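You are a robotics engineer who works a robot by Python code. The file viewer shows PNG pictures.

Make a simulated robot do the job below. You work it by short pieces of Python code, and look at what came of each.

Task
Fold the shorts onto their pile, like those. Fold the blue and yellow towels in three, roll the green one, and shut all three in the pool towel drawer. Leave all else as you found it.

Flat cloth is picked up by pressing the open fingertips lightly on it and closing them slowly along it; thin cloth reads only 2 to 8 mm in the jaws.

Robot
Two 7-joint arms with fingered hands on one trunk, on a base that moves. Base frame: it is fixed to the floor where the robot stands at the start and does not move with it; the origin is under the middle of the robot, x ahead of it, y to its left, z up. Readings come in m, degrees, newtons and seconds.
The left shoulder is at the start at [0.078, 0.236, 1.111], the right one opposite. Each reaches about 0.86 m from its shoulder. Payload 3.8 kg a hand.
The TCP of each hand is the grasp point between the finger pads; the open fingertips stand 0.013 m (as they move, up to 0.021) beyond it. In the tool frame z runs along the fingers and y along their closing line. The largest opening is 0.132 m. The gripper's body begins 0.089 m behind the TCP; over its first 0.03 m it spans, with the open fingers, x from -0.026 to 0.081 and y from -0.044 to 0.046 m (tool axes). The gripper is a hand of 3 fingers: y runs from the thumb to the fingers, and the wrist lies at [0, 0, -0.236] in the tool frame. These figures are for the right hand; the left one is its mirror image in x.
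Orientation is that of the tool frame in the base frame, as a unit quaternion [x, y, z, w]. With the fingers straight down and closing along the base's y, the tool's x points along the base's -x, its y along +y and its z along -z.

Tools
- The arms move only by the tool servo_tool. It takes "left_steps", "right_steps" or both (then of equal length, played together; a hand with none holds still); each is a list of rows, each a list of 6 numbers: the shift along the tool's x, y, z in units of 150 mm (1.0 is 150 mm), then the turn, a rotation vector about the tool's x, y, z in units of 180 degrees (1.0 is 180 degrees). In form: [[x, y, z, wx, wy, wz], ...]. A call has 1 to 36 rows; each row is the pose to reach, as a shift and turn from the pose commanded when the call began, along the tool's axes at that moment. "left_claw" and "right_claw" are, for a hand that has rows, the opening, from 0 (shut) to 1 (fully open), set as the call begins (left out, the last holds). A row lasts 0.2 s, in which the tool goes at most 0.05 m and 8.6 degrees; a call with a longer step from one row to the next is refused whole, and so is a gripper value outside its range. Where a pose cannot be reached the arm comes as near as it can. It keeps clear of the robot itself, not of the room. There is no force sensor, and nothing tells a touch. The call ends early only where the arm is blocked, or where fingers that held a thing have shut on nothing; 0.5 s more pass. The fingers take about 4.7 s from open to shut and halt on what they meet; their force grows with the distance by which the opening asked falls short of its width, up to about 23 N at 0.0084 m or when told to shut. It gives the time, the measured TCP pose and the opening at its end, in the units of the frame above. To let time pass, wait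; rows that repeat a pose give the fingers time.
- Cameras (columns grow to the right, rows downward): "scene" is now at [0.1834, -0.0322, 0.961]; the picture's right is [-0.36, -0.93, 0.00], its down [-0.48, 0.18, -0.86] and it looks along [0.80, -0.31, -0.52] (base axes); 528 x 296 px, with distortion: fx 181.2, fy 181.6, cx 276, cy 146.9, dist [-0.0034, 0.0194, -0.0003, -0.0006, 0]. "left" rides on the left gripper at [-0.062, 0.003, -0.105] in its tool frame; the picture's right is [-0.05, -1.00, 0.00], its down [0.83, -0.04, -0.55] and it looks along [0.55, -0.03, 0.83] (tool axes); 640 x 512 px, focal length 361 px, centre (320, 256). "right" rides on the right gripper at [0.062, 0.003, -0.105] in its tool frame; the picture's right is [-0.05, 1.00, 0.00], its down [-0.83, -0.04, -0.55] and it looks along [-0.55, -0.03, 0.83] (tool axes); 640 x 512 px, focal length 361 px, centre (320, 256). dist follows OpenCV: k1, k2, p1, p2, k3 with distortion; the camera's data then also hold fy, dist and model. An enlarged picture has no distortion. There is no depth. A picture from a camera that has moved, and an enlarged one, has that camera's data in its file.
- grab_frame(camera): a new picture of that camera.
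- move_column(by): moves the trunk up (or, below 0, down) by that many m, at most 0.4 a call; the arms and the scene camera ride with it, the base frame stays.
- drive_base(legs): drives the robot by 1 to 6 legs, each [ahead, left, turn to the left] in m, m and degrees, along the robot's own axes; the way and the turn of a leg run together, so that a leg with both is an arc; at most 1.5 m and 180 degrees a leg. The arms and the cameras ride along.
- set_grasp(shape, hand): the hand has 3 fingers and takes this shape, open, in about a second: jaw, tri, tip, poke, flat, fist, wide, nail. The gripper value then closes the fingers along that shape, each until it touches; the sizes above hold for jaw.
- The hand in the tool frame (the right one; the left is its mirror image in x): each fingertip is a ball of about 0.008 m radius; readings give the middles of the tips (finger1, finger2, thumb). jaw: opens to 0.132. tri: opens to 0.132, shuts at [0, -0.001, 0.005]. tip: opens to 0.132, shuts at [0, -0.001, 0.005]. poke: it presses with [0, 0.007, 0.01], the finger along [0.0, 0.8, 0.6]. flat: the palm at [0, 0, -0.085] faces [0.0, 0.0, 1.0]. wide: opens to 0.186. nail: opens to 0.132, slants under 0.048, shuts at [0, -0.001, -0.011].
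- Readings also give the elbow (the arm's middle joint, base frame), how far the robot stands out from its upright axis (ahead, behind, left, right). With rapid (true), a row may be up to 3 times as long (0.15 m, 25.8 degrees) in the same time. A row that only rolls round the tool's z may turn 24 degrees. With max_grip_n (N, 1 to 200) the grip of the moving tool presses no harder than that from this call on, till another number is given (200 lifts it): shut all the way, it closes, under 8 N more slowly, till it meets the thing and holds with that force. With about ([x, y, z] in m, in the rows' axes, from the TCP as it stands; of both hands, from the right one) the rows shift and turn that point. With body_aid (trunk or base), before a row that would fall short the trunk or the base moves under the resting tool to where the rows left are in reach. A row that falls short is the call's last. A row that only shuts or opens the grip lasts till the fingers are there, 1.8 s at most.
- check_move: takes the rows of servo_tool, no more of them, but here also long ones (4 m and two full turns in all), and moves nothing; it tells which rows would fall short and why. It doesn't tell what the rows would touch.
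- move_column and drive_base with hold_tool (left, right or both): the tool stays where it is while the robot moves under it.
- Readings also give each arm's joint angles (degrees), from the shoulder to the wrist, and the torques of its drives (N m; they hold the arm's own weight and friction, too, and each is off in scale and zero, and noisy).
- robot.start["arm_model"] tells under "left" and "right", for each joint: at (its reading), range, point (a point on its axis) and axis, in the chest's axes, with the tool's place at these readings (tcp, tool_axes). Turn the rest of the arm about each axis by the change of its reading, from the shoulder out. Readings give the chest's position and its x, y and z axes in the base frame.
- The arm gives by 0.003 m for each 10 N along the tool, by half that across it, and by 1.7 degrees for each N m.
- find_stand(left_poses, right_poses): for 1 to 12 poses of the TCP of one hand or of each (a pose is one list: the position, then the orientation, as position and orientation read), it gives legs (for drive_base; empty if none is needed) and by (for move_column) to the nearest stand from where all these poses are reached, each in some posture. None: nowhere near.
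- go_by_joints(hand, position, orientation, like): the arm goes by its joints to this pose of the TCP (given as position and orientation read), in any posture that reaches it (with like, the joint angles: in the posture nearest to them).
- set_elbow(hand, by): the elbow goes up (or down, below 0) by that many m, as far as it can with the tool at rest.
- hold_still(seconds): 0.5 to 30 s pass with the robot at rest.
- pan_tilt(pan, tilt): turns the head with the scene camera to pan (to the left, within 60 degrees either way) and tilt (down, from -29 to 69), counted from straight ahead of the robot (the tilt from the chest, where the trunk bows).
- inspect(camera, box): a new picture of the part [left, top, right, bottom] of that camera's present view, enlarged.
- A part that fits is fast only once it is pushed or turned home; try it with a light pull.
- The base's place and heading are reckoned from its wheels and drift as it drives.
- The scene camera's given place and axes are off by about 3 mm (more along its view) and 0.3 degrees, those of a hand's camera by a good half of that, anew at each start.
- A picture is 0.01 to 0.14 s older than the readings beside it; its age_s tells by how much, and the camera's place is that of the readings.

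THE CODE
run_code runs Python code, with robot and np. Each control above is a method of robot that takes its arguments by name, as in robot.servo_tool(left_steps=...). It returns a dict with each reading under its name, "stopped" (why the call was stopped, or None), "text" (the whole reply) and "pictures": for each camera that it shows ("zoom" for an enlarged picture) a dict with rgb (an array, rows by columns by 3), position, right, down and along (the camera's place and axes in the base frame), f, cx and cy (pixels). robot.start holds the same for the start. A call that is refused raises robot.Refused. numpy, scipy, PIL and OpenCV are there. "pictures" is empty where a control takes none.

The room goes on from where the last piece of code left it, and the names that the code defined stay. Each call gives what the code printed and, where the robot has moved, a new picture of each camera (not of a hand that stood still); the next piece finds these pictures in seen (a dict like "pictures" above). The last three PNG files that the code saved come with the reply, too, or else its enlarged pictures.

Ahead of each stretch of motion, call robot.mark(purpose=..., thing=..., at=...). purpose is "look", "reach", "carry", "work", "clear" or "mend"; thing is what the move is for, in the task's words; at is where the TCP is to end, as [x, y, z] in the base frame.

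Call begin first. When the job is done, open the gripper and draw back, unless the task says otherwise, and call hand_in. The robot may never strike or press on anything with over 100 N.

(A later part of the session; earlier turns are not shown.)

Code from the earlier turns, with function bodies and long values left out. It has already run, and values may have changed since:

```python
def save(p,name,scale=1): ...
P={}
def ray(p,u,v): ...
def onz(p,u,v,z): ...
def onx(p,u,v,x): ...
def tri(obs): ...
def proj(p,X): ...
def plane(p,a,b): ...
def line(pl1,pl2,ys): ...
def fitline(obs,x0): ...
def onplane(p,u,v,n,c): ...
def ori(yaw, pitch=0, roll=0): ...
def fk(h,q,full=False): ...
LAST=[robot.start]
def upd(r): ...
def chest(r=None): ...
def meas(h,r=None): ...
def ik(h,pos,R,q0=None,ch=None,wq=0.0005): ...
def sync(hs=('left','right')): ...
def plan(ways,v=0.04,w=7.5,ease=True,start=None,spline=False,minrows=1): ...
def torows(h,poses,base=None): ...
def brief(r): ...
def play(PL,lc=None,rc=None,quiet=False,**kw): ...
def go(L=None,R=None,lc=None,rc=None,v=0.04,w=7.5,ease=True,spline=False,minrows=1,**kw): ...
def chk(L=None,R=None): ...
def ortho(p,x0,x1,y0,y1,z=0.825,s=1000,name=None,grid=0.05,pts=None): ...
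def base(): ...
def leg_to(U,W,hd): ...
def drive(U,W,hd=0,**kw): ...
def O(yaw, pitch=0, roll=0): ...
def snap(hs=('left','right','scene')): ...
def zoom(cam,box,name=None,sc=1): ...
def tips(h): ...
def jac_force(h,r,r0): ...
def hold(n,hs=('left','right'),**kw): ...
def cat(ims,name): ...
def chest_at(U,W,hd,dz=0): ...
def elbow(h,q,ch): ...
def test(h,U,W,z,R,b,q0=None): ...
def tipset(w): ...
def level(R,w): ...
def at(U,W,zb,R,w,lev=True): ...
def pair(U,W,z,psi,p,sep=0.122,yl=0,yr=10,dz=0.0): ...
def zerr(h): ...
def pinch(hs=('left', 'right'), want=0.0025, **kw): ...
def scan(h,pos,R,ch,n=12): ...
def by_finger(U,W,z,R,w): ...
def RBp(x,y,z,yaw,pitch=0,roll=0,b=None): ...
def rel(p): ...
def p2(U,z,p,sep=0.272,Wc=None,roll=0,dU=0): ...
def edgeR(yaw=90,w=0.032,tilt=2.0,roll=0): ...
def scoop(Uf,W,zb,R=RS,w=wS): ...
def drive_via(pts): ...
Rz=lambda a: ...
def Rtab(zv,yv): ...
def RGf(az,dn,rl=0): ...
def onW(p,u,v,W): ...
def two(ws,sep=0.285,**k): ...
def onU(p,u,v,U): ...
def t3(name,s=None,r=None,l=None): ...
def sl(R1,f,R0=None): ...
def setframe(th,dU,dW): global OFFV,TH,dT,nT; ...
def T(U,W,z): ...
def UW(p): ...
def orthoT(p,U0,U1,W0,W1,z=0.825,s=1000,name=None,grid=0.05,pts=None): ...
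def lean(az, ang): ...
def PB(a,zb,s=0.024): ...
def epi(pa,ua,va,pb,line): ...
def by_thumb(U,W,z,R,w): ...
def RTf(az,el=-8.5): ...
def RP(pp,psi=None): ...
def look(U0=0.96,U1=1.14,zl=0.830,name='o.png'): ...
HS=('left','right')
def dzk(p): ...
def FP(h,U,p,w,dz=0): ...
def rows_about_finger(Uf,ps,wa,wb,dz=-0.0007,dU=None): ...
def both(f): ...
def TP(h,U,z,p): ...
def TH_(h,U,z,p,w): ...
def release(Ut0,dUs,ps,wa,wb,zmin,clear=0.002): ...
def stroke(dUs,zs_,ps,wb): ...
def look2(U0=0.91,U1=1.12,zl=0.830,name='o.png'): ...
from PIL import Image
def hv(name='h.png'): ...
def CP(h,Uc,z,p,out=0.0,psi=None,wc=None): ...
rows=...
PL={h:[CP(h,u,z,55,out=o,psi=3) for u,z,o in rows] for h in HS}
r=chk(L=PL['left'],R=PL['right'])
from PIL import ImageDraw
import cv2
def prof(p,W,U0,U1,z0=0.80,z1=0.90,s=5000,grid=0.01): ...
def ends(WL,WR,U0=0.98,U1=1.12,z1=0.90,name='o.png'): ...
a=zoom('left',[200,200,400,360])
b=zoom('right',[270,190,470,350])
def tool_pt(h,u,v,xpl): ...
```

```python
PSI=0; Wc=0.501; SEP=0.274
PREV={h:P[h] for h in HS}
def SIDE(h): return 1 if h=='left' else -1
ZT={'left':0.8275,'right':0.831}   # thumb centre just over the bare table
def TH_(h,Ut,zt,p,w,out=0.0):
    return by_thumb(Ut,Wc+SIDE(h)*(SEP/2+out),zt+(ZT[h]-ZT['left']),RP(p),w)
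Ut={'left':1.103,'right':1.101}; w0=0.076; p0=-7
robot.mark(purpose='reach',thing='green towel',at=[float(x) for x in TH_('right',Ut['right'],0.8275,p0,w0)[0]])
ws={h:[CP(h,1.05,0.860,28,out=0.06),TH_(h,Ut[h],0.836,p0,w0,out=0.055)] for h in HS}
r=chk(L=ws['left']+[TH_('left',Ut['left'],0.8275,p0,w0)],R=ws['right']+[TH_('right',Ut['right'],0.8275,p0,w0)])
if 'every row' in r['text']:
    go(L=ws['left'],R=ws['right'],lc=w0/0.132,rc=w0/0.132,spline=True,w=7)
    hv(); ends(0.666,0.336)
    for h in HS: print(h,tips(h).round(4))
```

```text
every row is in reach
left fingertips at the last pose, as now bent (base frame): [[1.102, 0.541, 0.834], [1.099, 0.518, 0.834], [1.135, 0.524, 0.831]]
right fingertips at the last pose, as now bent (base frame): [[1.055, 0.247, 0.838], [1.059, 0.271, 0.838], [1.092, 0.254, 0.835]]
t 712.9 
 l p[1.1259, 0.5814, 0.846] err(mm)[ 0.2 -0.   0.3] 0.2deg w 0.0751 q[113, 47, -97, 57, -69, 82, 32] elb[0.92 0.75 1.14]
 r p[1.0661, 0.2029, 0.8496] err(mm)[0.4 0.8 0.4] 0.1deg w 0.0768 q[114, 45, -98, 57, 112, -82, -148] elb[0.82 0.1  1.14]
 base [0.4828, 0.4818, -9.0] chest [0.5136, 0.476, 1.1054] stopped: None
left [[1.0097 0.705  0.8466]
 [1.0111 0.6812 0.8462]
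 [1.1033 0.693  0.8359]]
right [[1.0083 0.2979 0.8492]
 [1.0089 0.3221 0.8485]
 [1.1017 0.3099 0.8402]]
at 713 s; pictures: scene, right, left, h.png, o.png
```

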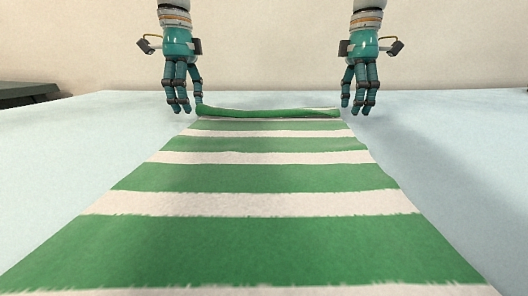

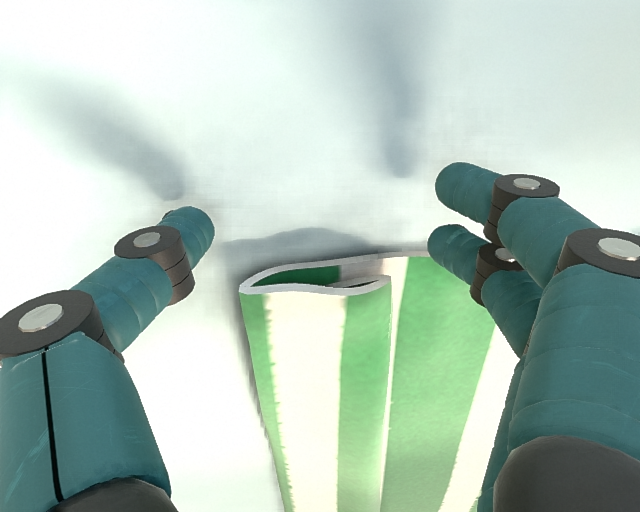

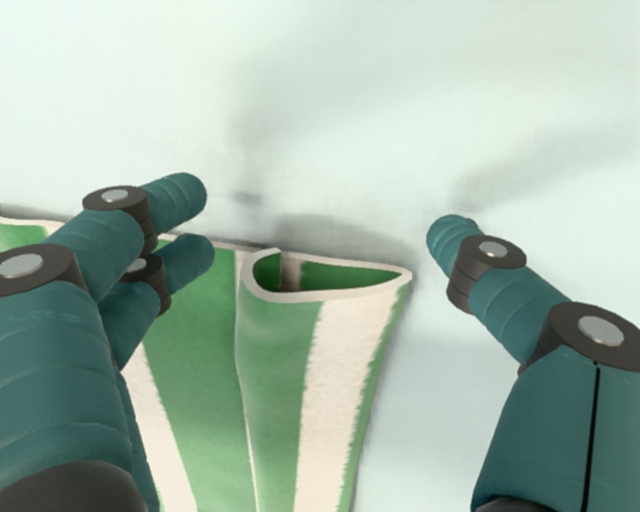

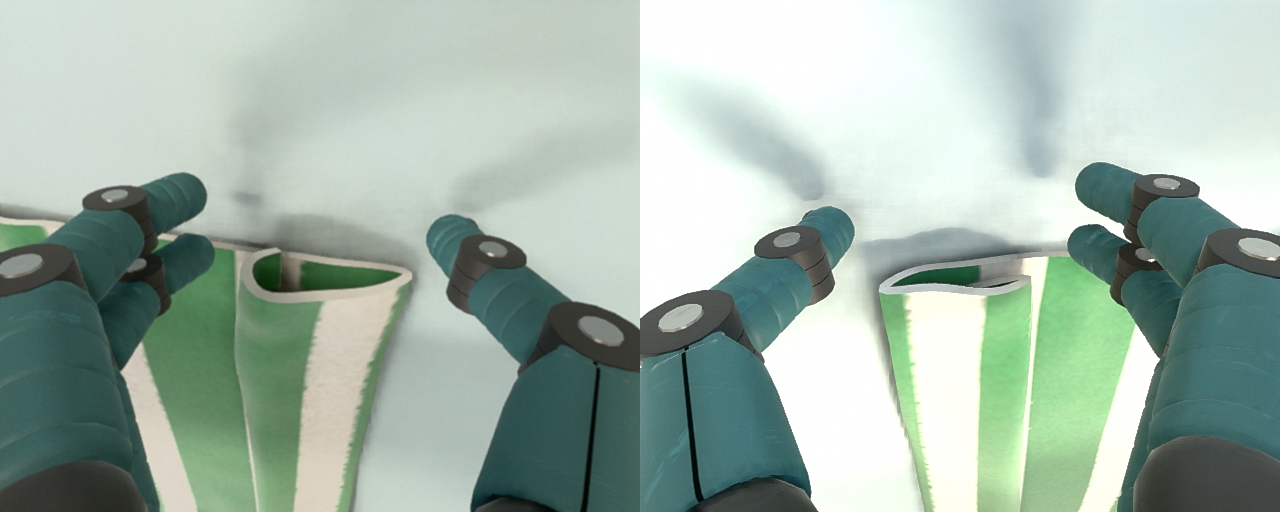

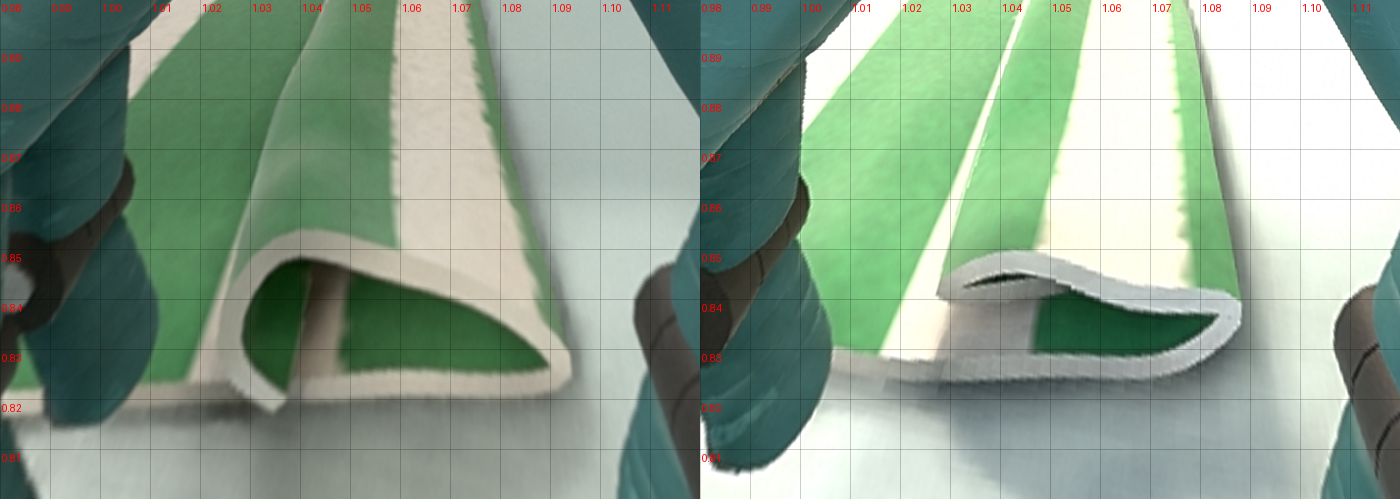

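```python
w0=0.082; Ut={'left':1.108,'right':1.105}
ws={h:[TH_(h,Ut[h],0.834,p0,w0,out=0.03),TH_(h,Ut[h],0.828,p0,w0)] for h in HS}
go(L=ws['left'],R=ws['right'],lc=w0/0.132,rc=w0/0.132,spline=True,v=0.018,quiet=True)
print({h:(round(zerr(h)*1000,1),LAST[0][h+'_grip_width']) for h in HS})
def FF(h,U,zf,p,w,out=0.0): return by_finger(U,Wc+SIDE(h)*(SEP/2+out),zf+(ZT[h]-ZT['left']),RP(p),w)
ps=[-7,-7,-7,-7,-6,-4,-1,3,7,11,15,19,23,26]
ut=np.array([1.108,1.104,1.100,1.096,1.093,1.090,1.088,1.087,1.086,1.085,1.084,1.083,1.082,1.081])
zf=[0.840,0.840,0.8395,0.839,0.839,0.839,0.839,0.839,0.839,0.839,0.839,0.839,0.839,0.839]
PL={h:[] for h in HS}
for i,p_ in enumerate(ps):
    w=max(0.005,w0-0.0056*(i+1))
    for h in HS:
        u=ut[i]+(Ut[h]-1.108)-(w+0.017)*np.cos(np.radians(p_))
        PL[h].append(FF(h,u,zf[i],p_,w))
robot.mark(purpose='work',thing='green towel',at=[float(x) for x in PL['right'][-1][0]])
play(PL,lc=0,rc=0)
hv(); zoom('scene',[185,70,365,150],'z.png',2)
for h in HS: print(h,tips(h).round(4))
```

```text
{'left': (np.float64(-0.1), 0.08), 'right': (np.float64(-0.3), 0.0812)}
t 717.7 
 l p[1.1294, 0.5255, 0.8477] err(mm)[ 0.6  0.2 -0.6] 0.2deg w 0.0000 q[121, 55, -107, 95, -105, 53, 75] elb[0.9  0.78 1.19]
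 r p[1.0847, 0.2552, 0.8515] err(mm)[ 0.3  0.3 -0.3] 0.3deg w 0.0020 q[123, 53, -109, 95, 77, -53, -104] elb[0.79 0.08 1.19]
 base [0.4829, 0.4818, -9.0] chest [0.5136, 0.4758, 1.1052] stopped: None
left [[1.065  0.6504 0.8373]
 [1.0629 0.6262 0.8386]
 [1.0827 0.6383 0.848 ]]
right [[1.0623 0.3525 0.8428]
 [1.062  0.3763 0.8422]
 [1.083  0.3641 0.854 ]]
at 718 s; pictures: scene, right, left, h.png, z.png
```

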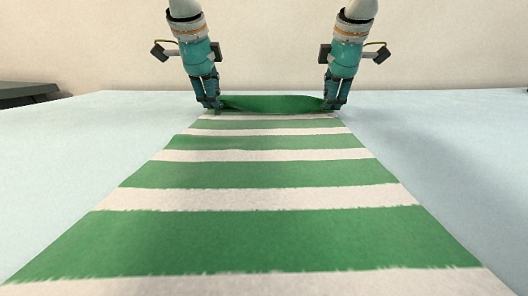

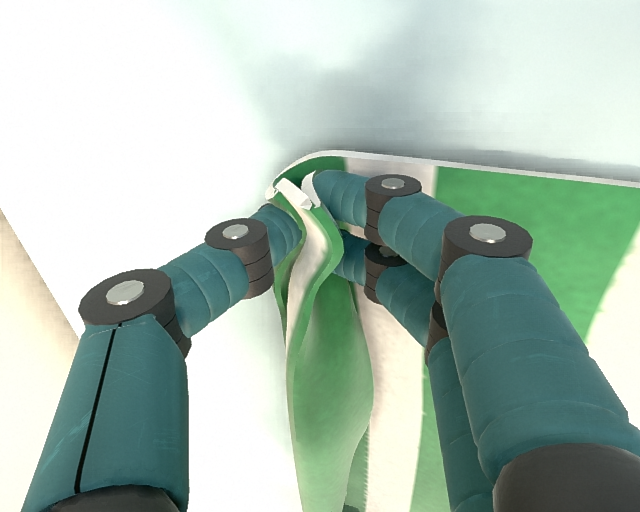

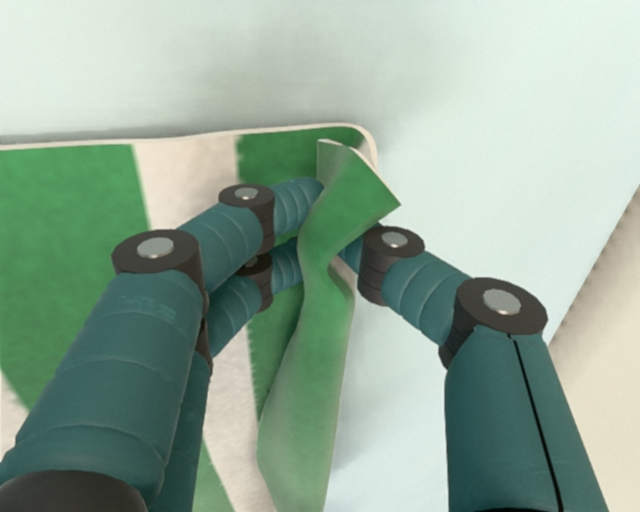

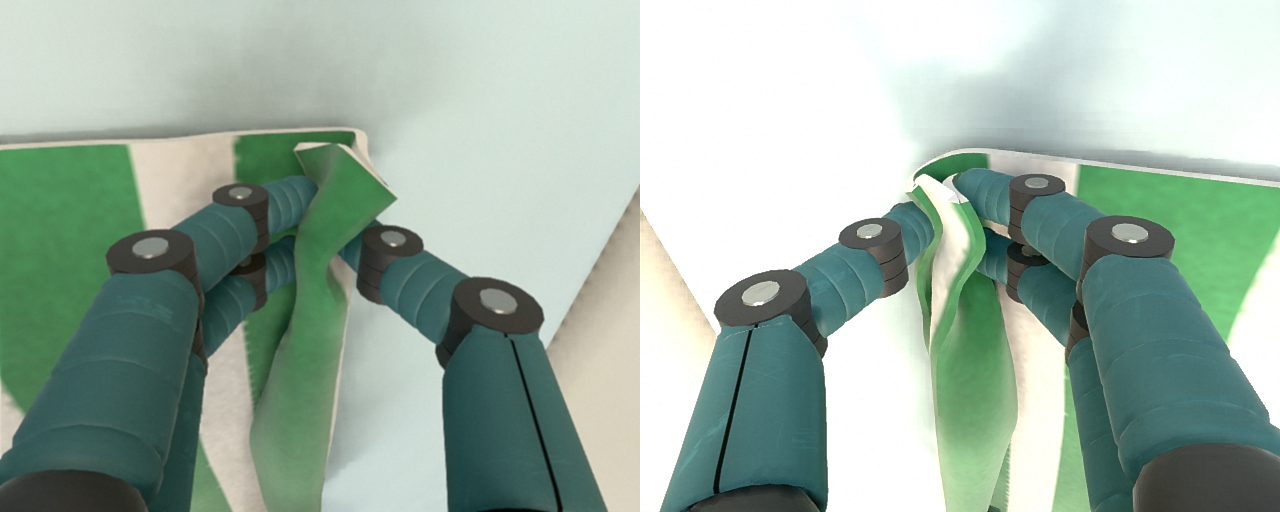

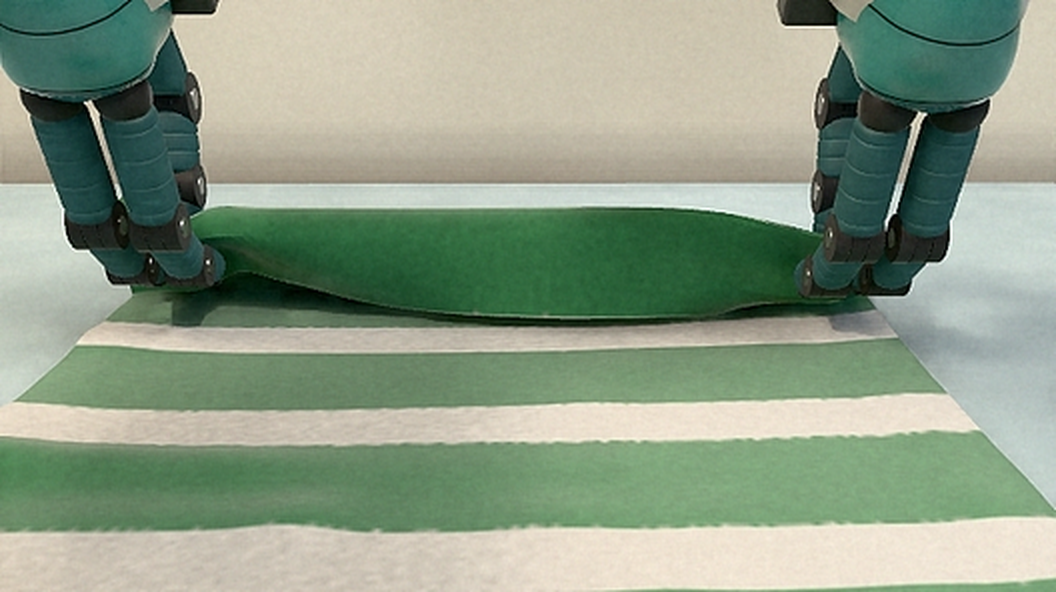

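```python
a=zoom('left',[200,90,450,400]); b=zoom('right',[190,100,440,410])
Image.fromarray(np.hstack([a['rgb'],b['rgb']])).save('h.png')
a=zoom('left',[180,300,440,512]); b=zoom('right',[200,300,460,512])
Image.fromarray(np.hstack([a['rgb'],b['rgb']])).save('h2.png')
snap(); orthoT(P['scene'],0.62,1.15,0.25,0.78,z=0.824,s=1600,name='o.png',grid=0.05)
```

```text
at 718 s; pictures: h.png, h2.png, o.png
```

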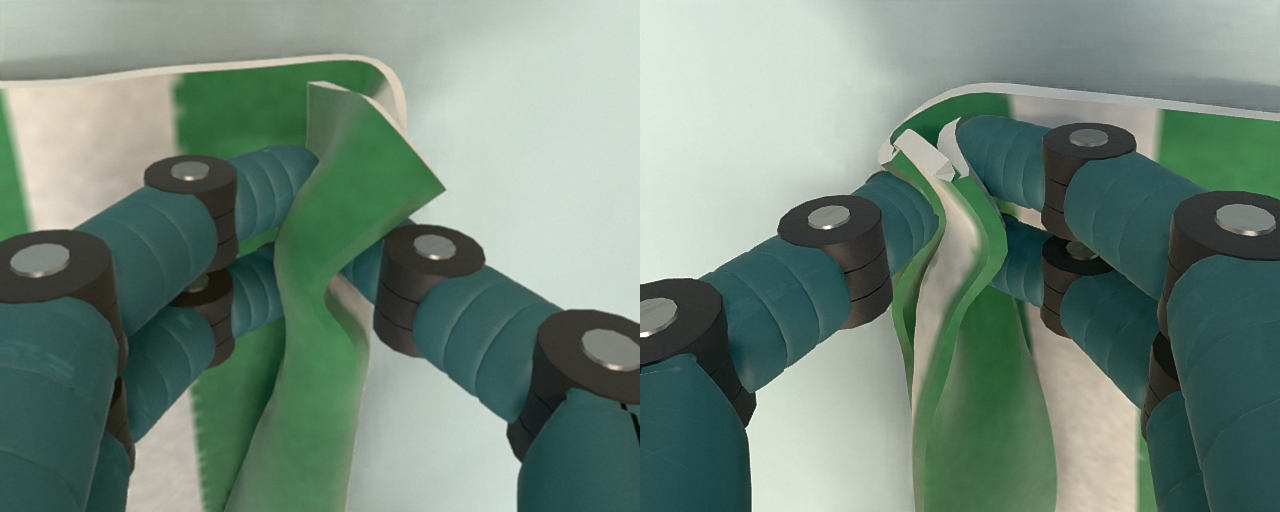

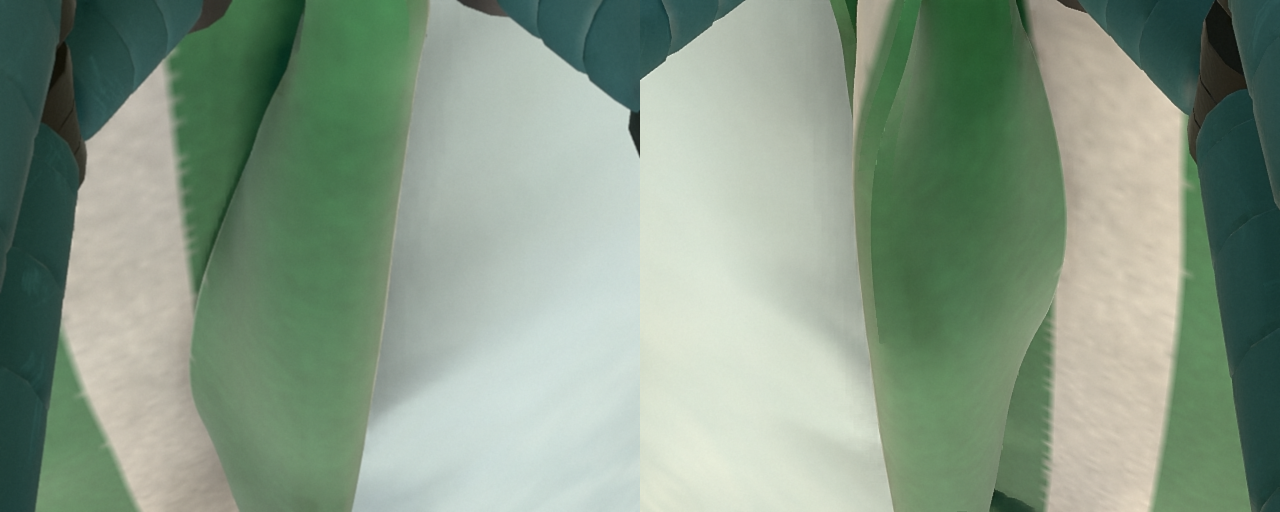

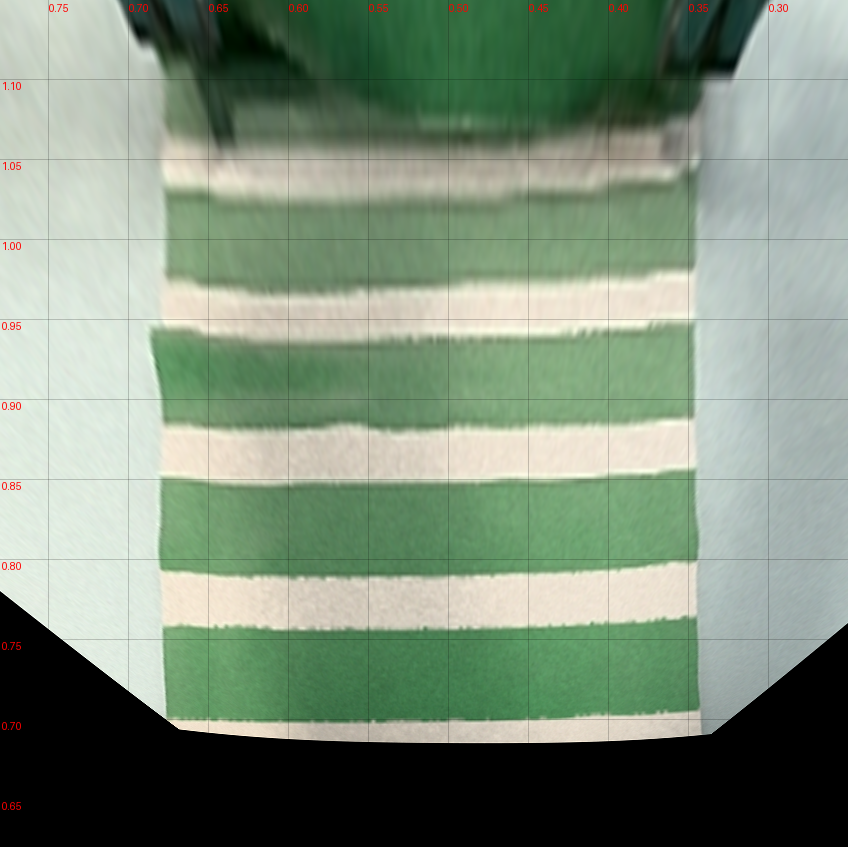

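```python
for h in HS: print(h,UW(meas(h)[0]))
SEP=0.281
robot.mark(purpose='work',thing='green towel',at=[float(x) for x in CP('right',1.052,0.858,55,psi=2)[0]])
ws={h:[CP(h,1.072,0.862,36,psi=0,out=-0.001),CP(h,1.064,0.868,48,psi=1),CP(h,1.052,0.858,55,psi=2)] for h in HS}
go(L=ws['left'],R=ws['right'],v=0.012,w=5,spline=True)
hv(); zoom('scene',[185,70,365,150],'z.png',2)
```

```text
left [1.0689 0.6383 0.8477]
right [1.0656 0.3643 0.8515]
t 720.2 
 l p[1.1083, 0.5305, 0.8589] err(mm)[-0.  -1.4  0.9] 0.3deg w 0.0000 q[114, 57, -109, 118, -157, 70, 116] elb[0.9  0.8  1.16]
 r p[1.0762, 0.2543, 0.862] err(mm)[0.7 1.5 1. ] 0.3deg w 0.0017 q[115, 57, -110, 115, 23, -64, -66] elb[0.78 0.05 1.16]
 base [0.4829, 0.4818, -9.0] chest [0.5134, 0.4756, 1.1058] stopped: None
at 720 s; pictures: scene, right, left, h.png, z.png
```

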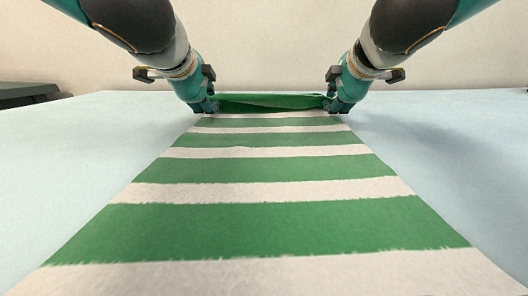

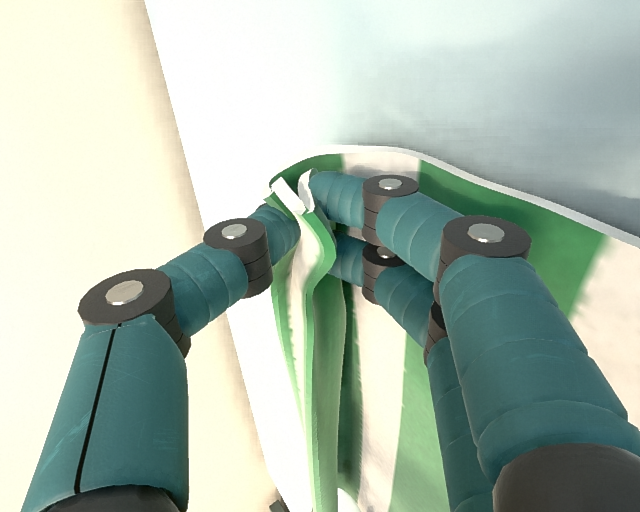

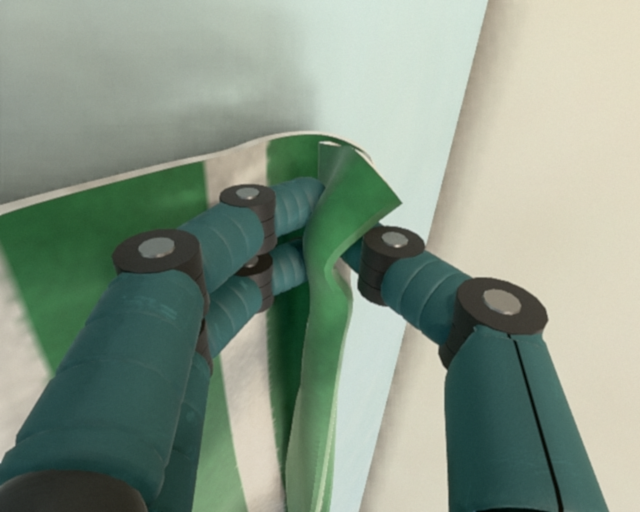

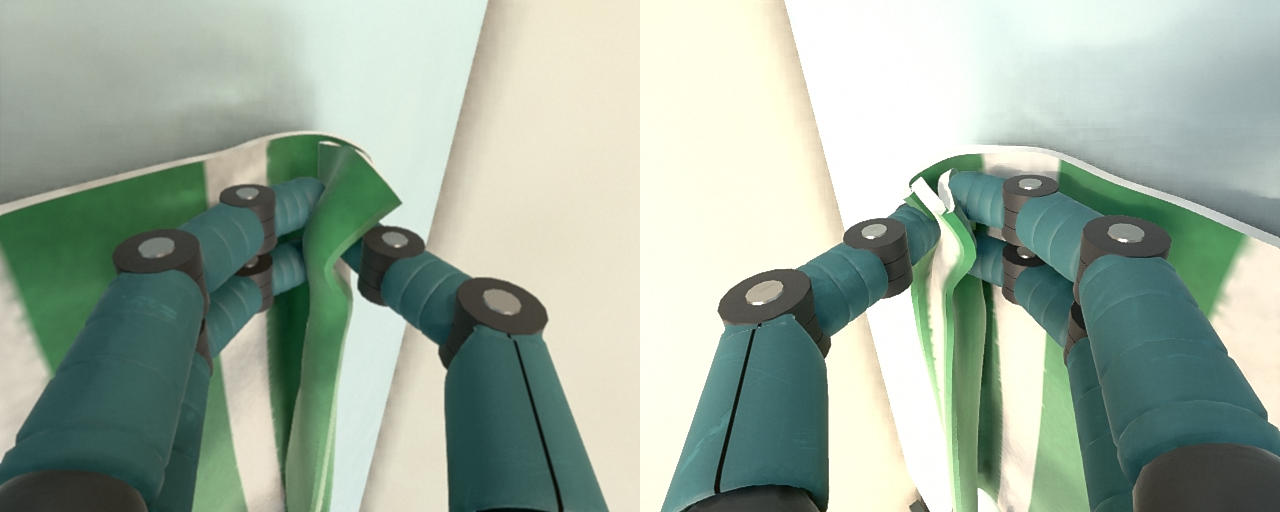

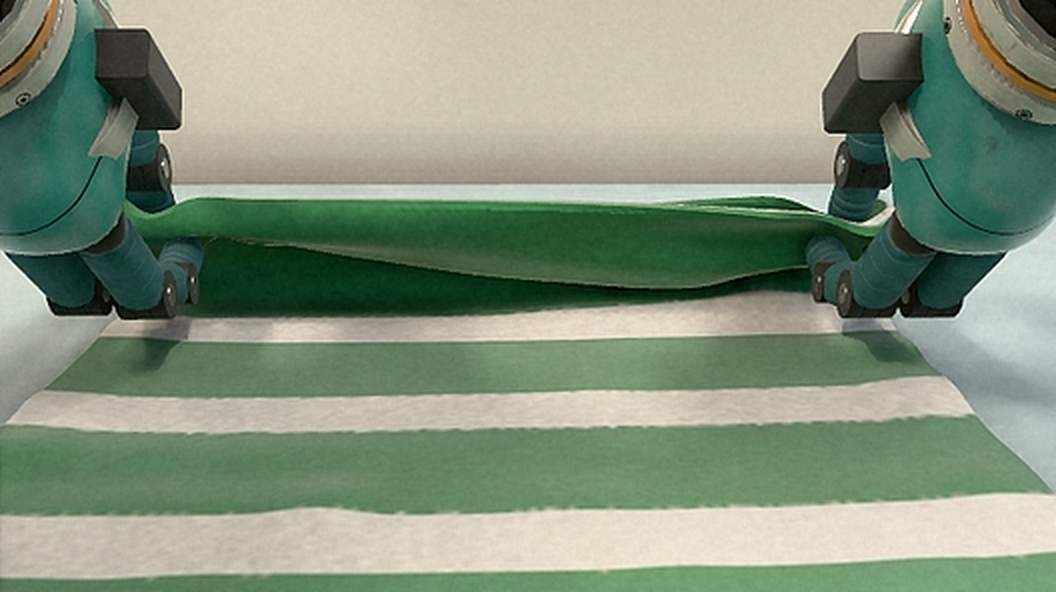

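```python
a=orthoT(P['left'],0.90,1.14,0.52,0.72,z=0.823,s=2800,grid=0.02,pts=list(tips('left')))
b=orthoT(P['right'],0.90,1.14,0.29,0.49,z=0.826,s=2800,grid=0.02,pts=list(tips('right')))
cat([a,b],'o.png')
orthoT(P['scene'],0.62,1.15,0.25,0.78,z=0.824,s=1600,name='o2.png',grid=0.05)
for h in HS: print(h,UW(meas(h)[0]),tips(h).round(4))
```

```text
left [1.0473 0.64   0.8589] [[1.0491 0.652  0.8512]
 [1.0492 0.6282 0.8508]
 [1.0581 0.6406 0.8662]]
right [1.0574 0.3622 0.862 ] [[1.0596 0.3506 0.8575]
 [1.0591 0.3743 0.8554]
 [1.0706 0.3632 0.873 ]]
at 720 s; pictures: o.png, o2.png
```

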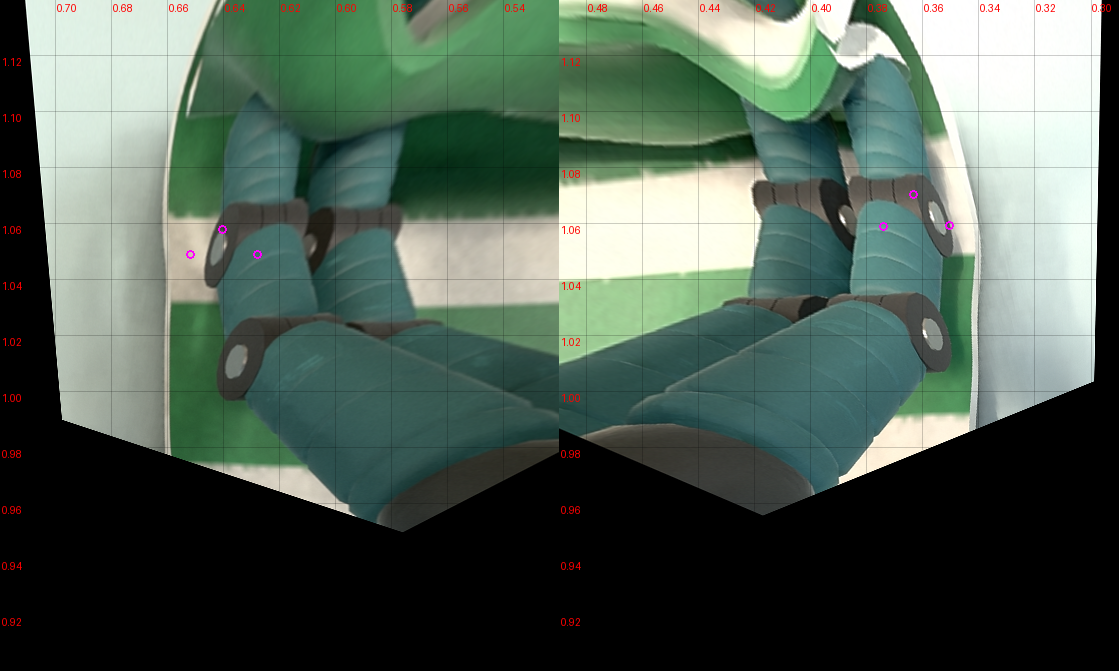

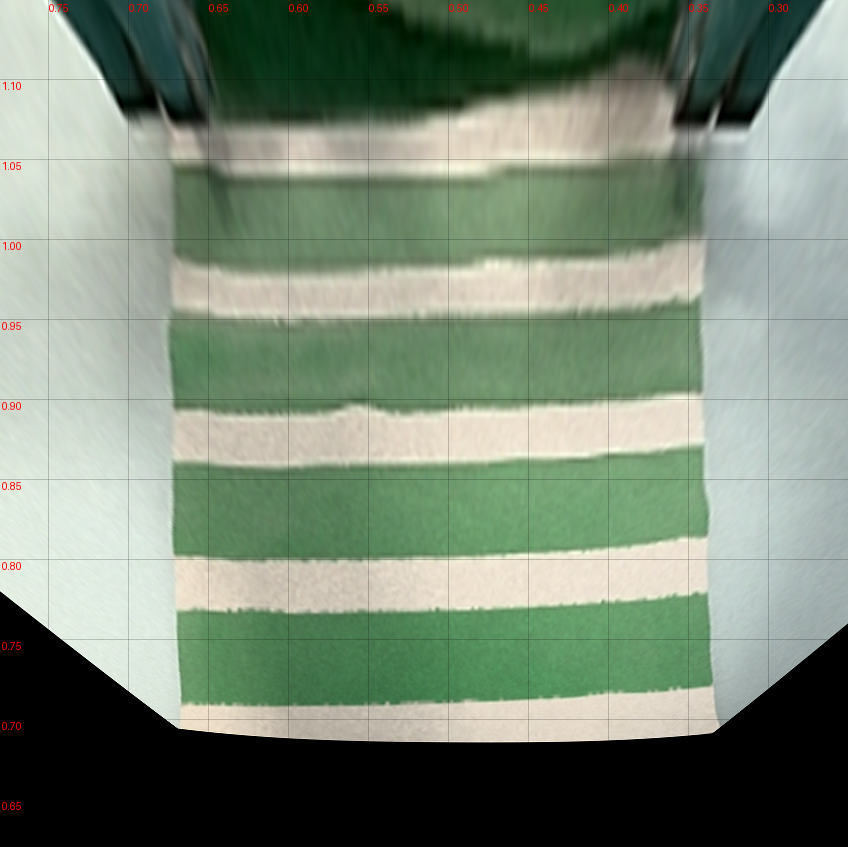

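```python
SEP=0.276
robot.mark(purpose='work',thing='green towel',at=[float(x) for x in CP('right',1.037,0.8465,55,psi=0.5)[0]])
ws={h:[CP(h,1.045,0.850,55,psi=1.2),CP(h,1.037,0.8465,55,psi=0.5)] for h in HS}
go(L=ws['left'],R=ws['right'],v=0.008,spline=True,quiet=True)
print({h:round(zerr(h)*1000,1) for h in HS})
robot.mark(purpose='clear',thing='green towel',at=[float(x) for x in CP('right',1.038,0.854,53,out=0.06,psi=0.5)[0]])
rows=[(1.037,0.8475,0,55),(1.037,0.8505,0,55),(1.038,0.853,0.001,55),(1.038,0.854,0.006,54.5),(1.038,0.854,0.018,54),(1.038,0.854,0.033,53),(1.038,0.854,0.047,52),(1.038,0.854,0.056,51),(1.038,0.854,0.06,50)]
PL={h:[CP(h,u,z,p_,out=o,psi=0.5) for u,z,o,p_ in rows] for h in HS}
r=chk(L=PL['left'],R=PL['right'])
if 'every row' in r['text']:
    play(PL,lc=0.018/0.132,rc=0.018/0.132)
    hv(); zoom('scene',[185,70,365,150],'z.png',2); ends(0.661,0.338)
```

```text
{'left': np.float64(-0.4), 'right': np.float64(0.5)}
every row is in reach
left fingertips at the last pose, as now bent (base frame): [[1.11, 0.602, 0.846], [1.105, 0.578, 0.846], [1.118, 0.589, 0.86]]
right fingertips at the last pose, as now bent (base frame): [[1.05, 0.187, 0.852], [1.053, 0.21, 0.851], [1.064, 0.197, 0.866]]
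t 723.9 
 l p[1.1064, 0.5899, 0.854] err(mm)[ 0.1 -0.5  0. ] 0.2deg w 0.0174 q[115, 69, -112, 121, -154, 60, 109] elb[0.87 0.86 1.17]
 r p[1.0501, 0.1989, 0.857] err(mm)[0.3 0.4 0. ] 0.3deg w 0.0186 q[117, 67, -114, 120, 26, -58, -70] elb[0.75 0.01 1.18]
 base [0.4829, 0.4818, -9.0] chest [0.5138, 0.4756, 1.1049] stopped: None
at 724 s; pictures: scene, right, left, h.png, z.png, o.png
```

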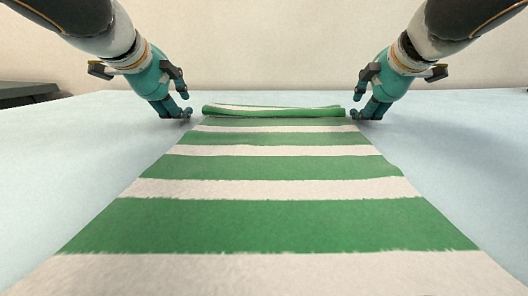

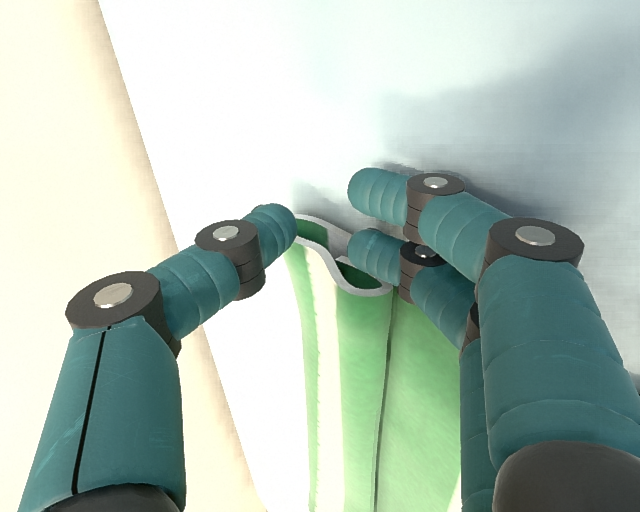

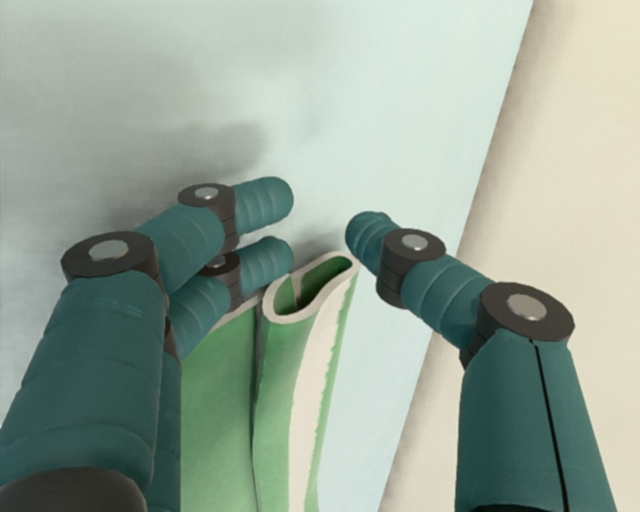

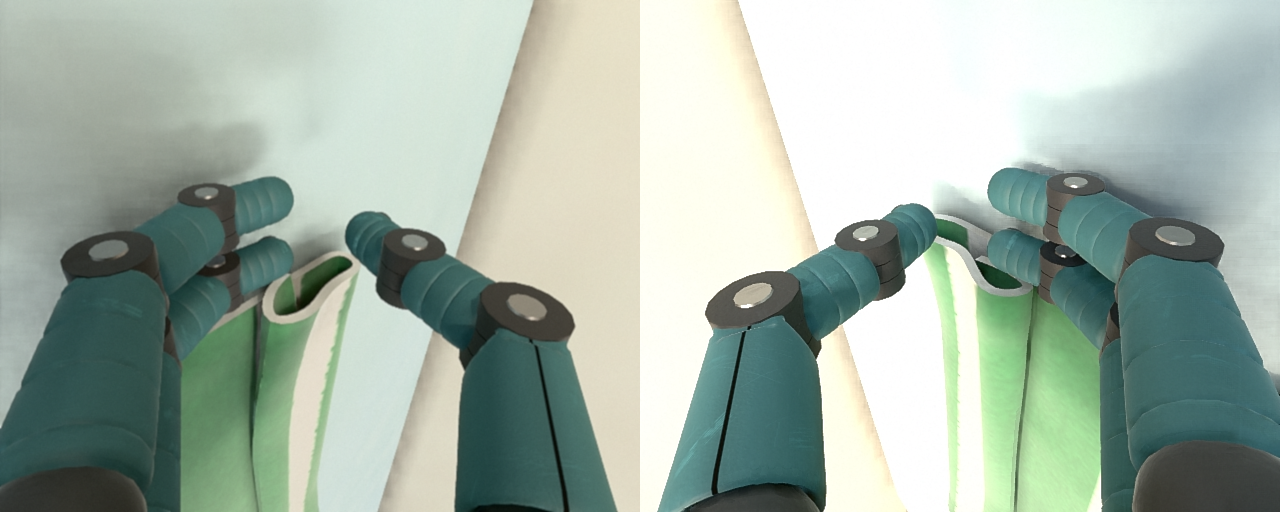

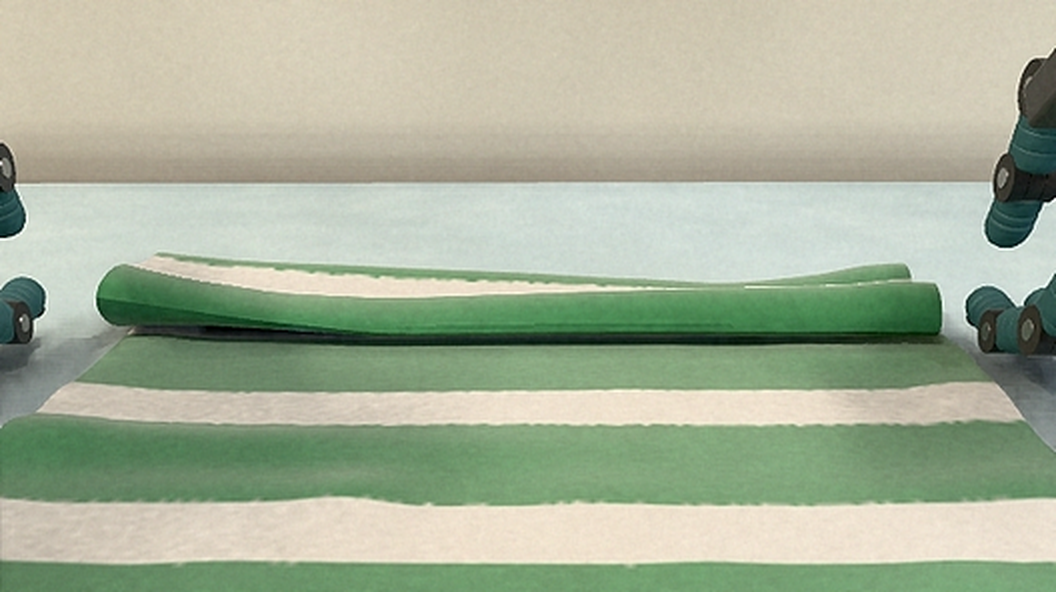

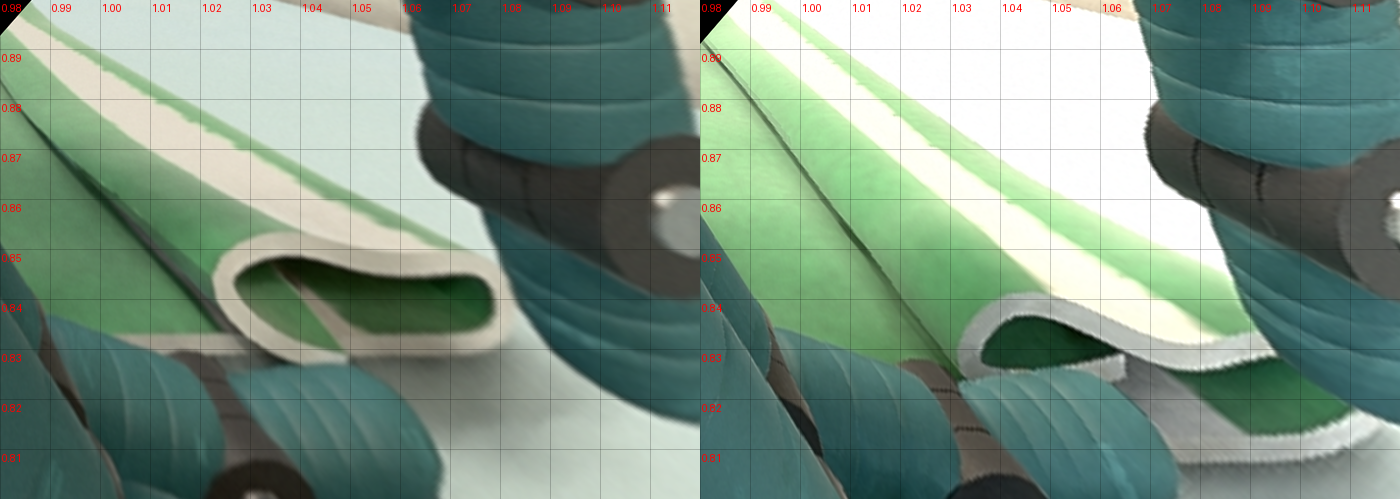

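```python
Wc=0.4995; PSI=0
def SP(h,U,z,p,half=0.09,psi=0.0):
    return (T(U+(0.004 if h=='right' else -0.004),Wc+SIDE(h)*half,z+(ZT[h]-ZT['left'])),RP(p,psi))
for h in HS:
    q=None
    for a in [(1.145,0.863,55),(1.08,0.863,55),(1.0,0.865,55),(0.93,0.866,52)]:
        q,e=ik(h,*SP(h,*a),q0=q); print(h,a,q,e)
ws={h:[SP(h,1.065,0.885,53,half=0.185),SP(h,1.125,0.892,55,half=0.115),SP(h,1.148,0.878,55),SP(h,1.143,0.8635,55),SP(h,1.12,0.863,55),SP(h,1.085,0.863,55)] for h in HS}
r=chk(L=ws['left'],R=ws['right'])
if 'every row' in r['text']:
    robot.mark(purpose='reach',thing='green towel',at=[float(x) for x in ws['right'][3][0]])
    go(L=ws['left'][:4],R=ws['right'][:4],v=0.03,spline=True,quiet=True)
    print({h:round(zerr(h)*1000,1) for h in HS})
    hv('h0.png')
    robot.mark(purpose='work',thing='green towel',at=[float(x) for x in ws['right'][-1][0]])
    go(L=ws['left'][4:],R=ws['right'][4:],v=0.01)
    hv(); zoom('scene',[185,70,365,150],'z.png',2)
```

```text
left (1.145, 0.863, 55) [ 115.   46. -107.   93. -148.   57.  106.] 0.0
left (1.08, 0.863, 55) [ 115.   50. -107.  109. -152.   67.  113.] 0.0
left (1.0, 0.865, 55) [ 115.   51. -107.  125. -155.   80.  120.] 0.0
left (0.93, 0.866, 52) [ 115.   50. -107.  137. -152.   90.  125.] 0.0
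right (1.145, 0.863, 55) [ 117.   44. -108.   90.   34.  -55.  -74.] 0.0
right (1.08, 0.863, 55) [ 117.   47. -108.  106.   29.  -65.  -67.] 0.0
right (1.0, 0.865, 55) [ 117.   49. -109.  123.   27.  -78.  -60.] 0.0
right (0.93, 0.866, 52) [ 118.   49. -108.  134.   30.  -88.  -55.] 0.0
every row is in reach
left fingertips at the last pose, as now bent (base frame): [[1.131, 0.488, 0.846], [1.127, 0.464, 0.846], [1.148, 0.473, 0.875]]
right fingertips at the last pose, as now bent (base frame): [[1.108, 0.286, 0.85], [1.112, 0.309, 0.851], [1.128, 0.295, 0.878]]
{'left': np.float64(0.7), 'right': np.float64(0.2)}
t 728.0 
 l p[1.1348, 0.4753, 0.8633] err(mm)[ 0.8 -0.1  0.3] 0.2deg w 0.0174 q[116, 49, -108, 107, -152, 66, 113] elb[0.91 0.76 1.16]
 r p[1.1152, 0.2966, 0.8664] err(mm)[ 0.6  0.3 -0.1] 0.1deg w 0.0183 q[118, 47, -109, 105, 30, -64, -67] elb[0.81 0.1  1.16]
 base [0.4829, 0.4818, -9.0] chest [0.5137, 0.4759, 1.105] stopped: None
at 728 s; pictures: scene, right, left, h0.png, h.png, z.png
```

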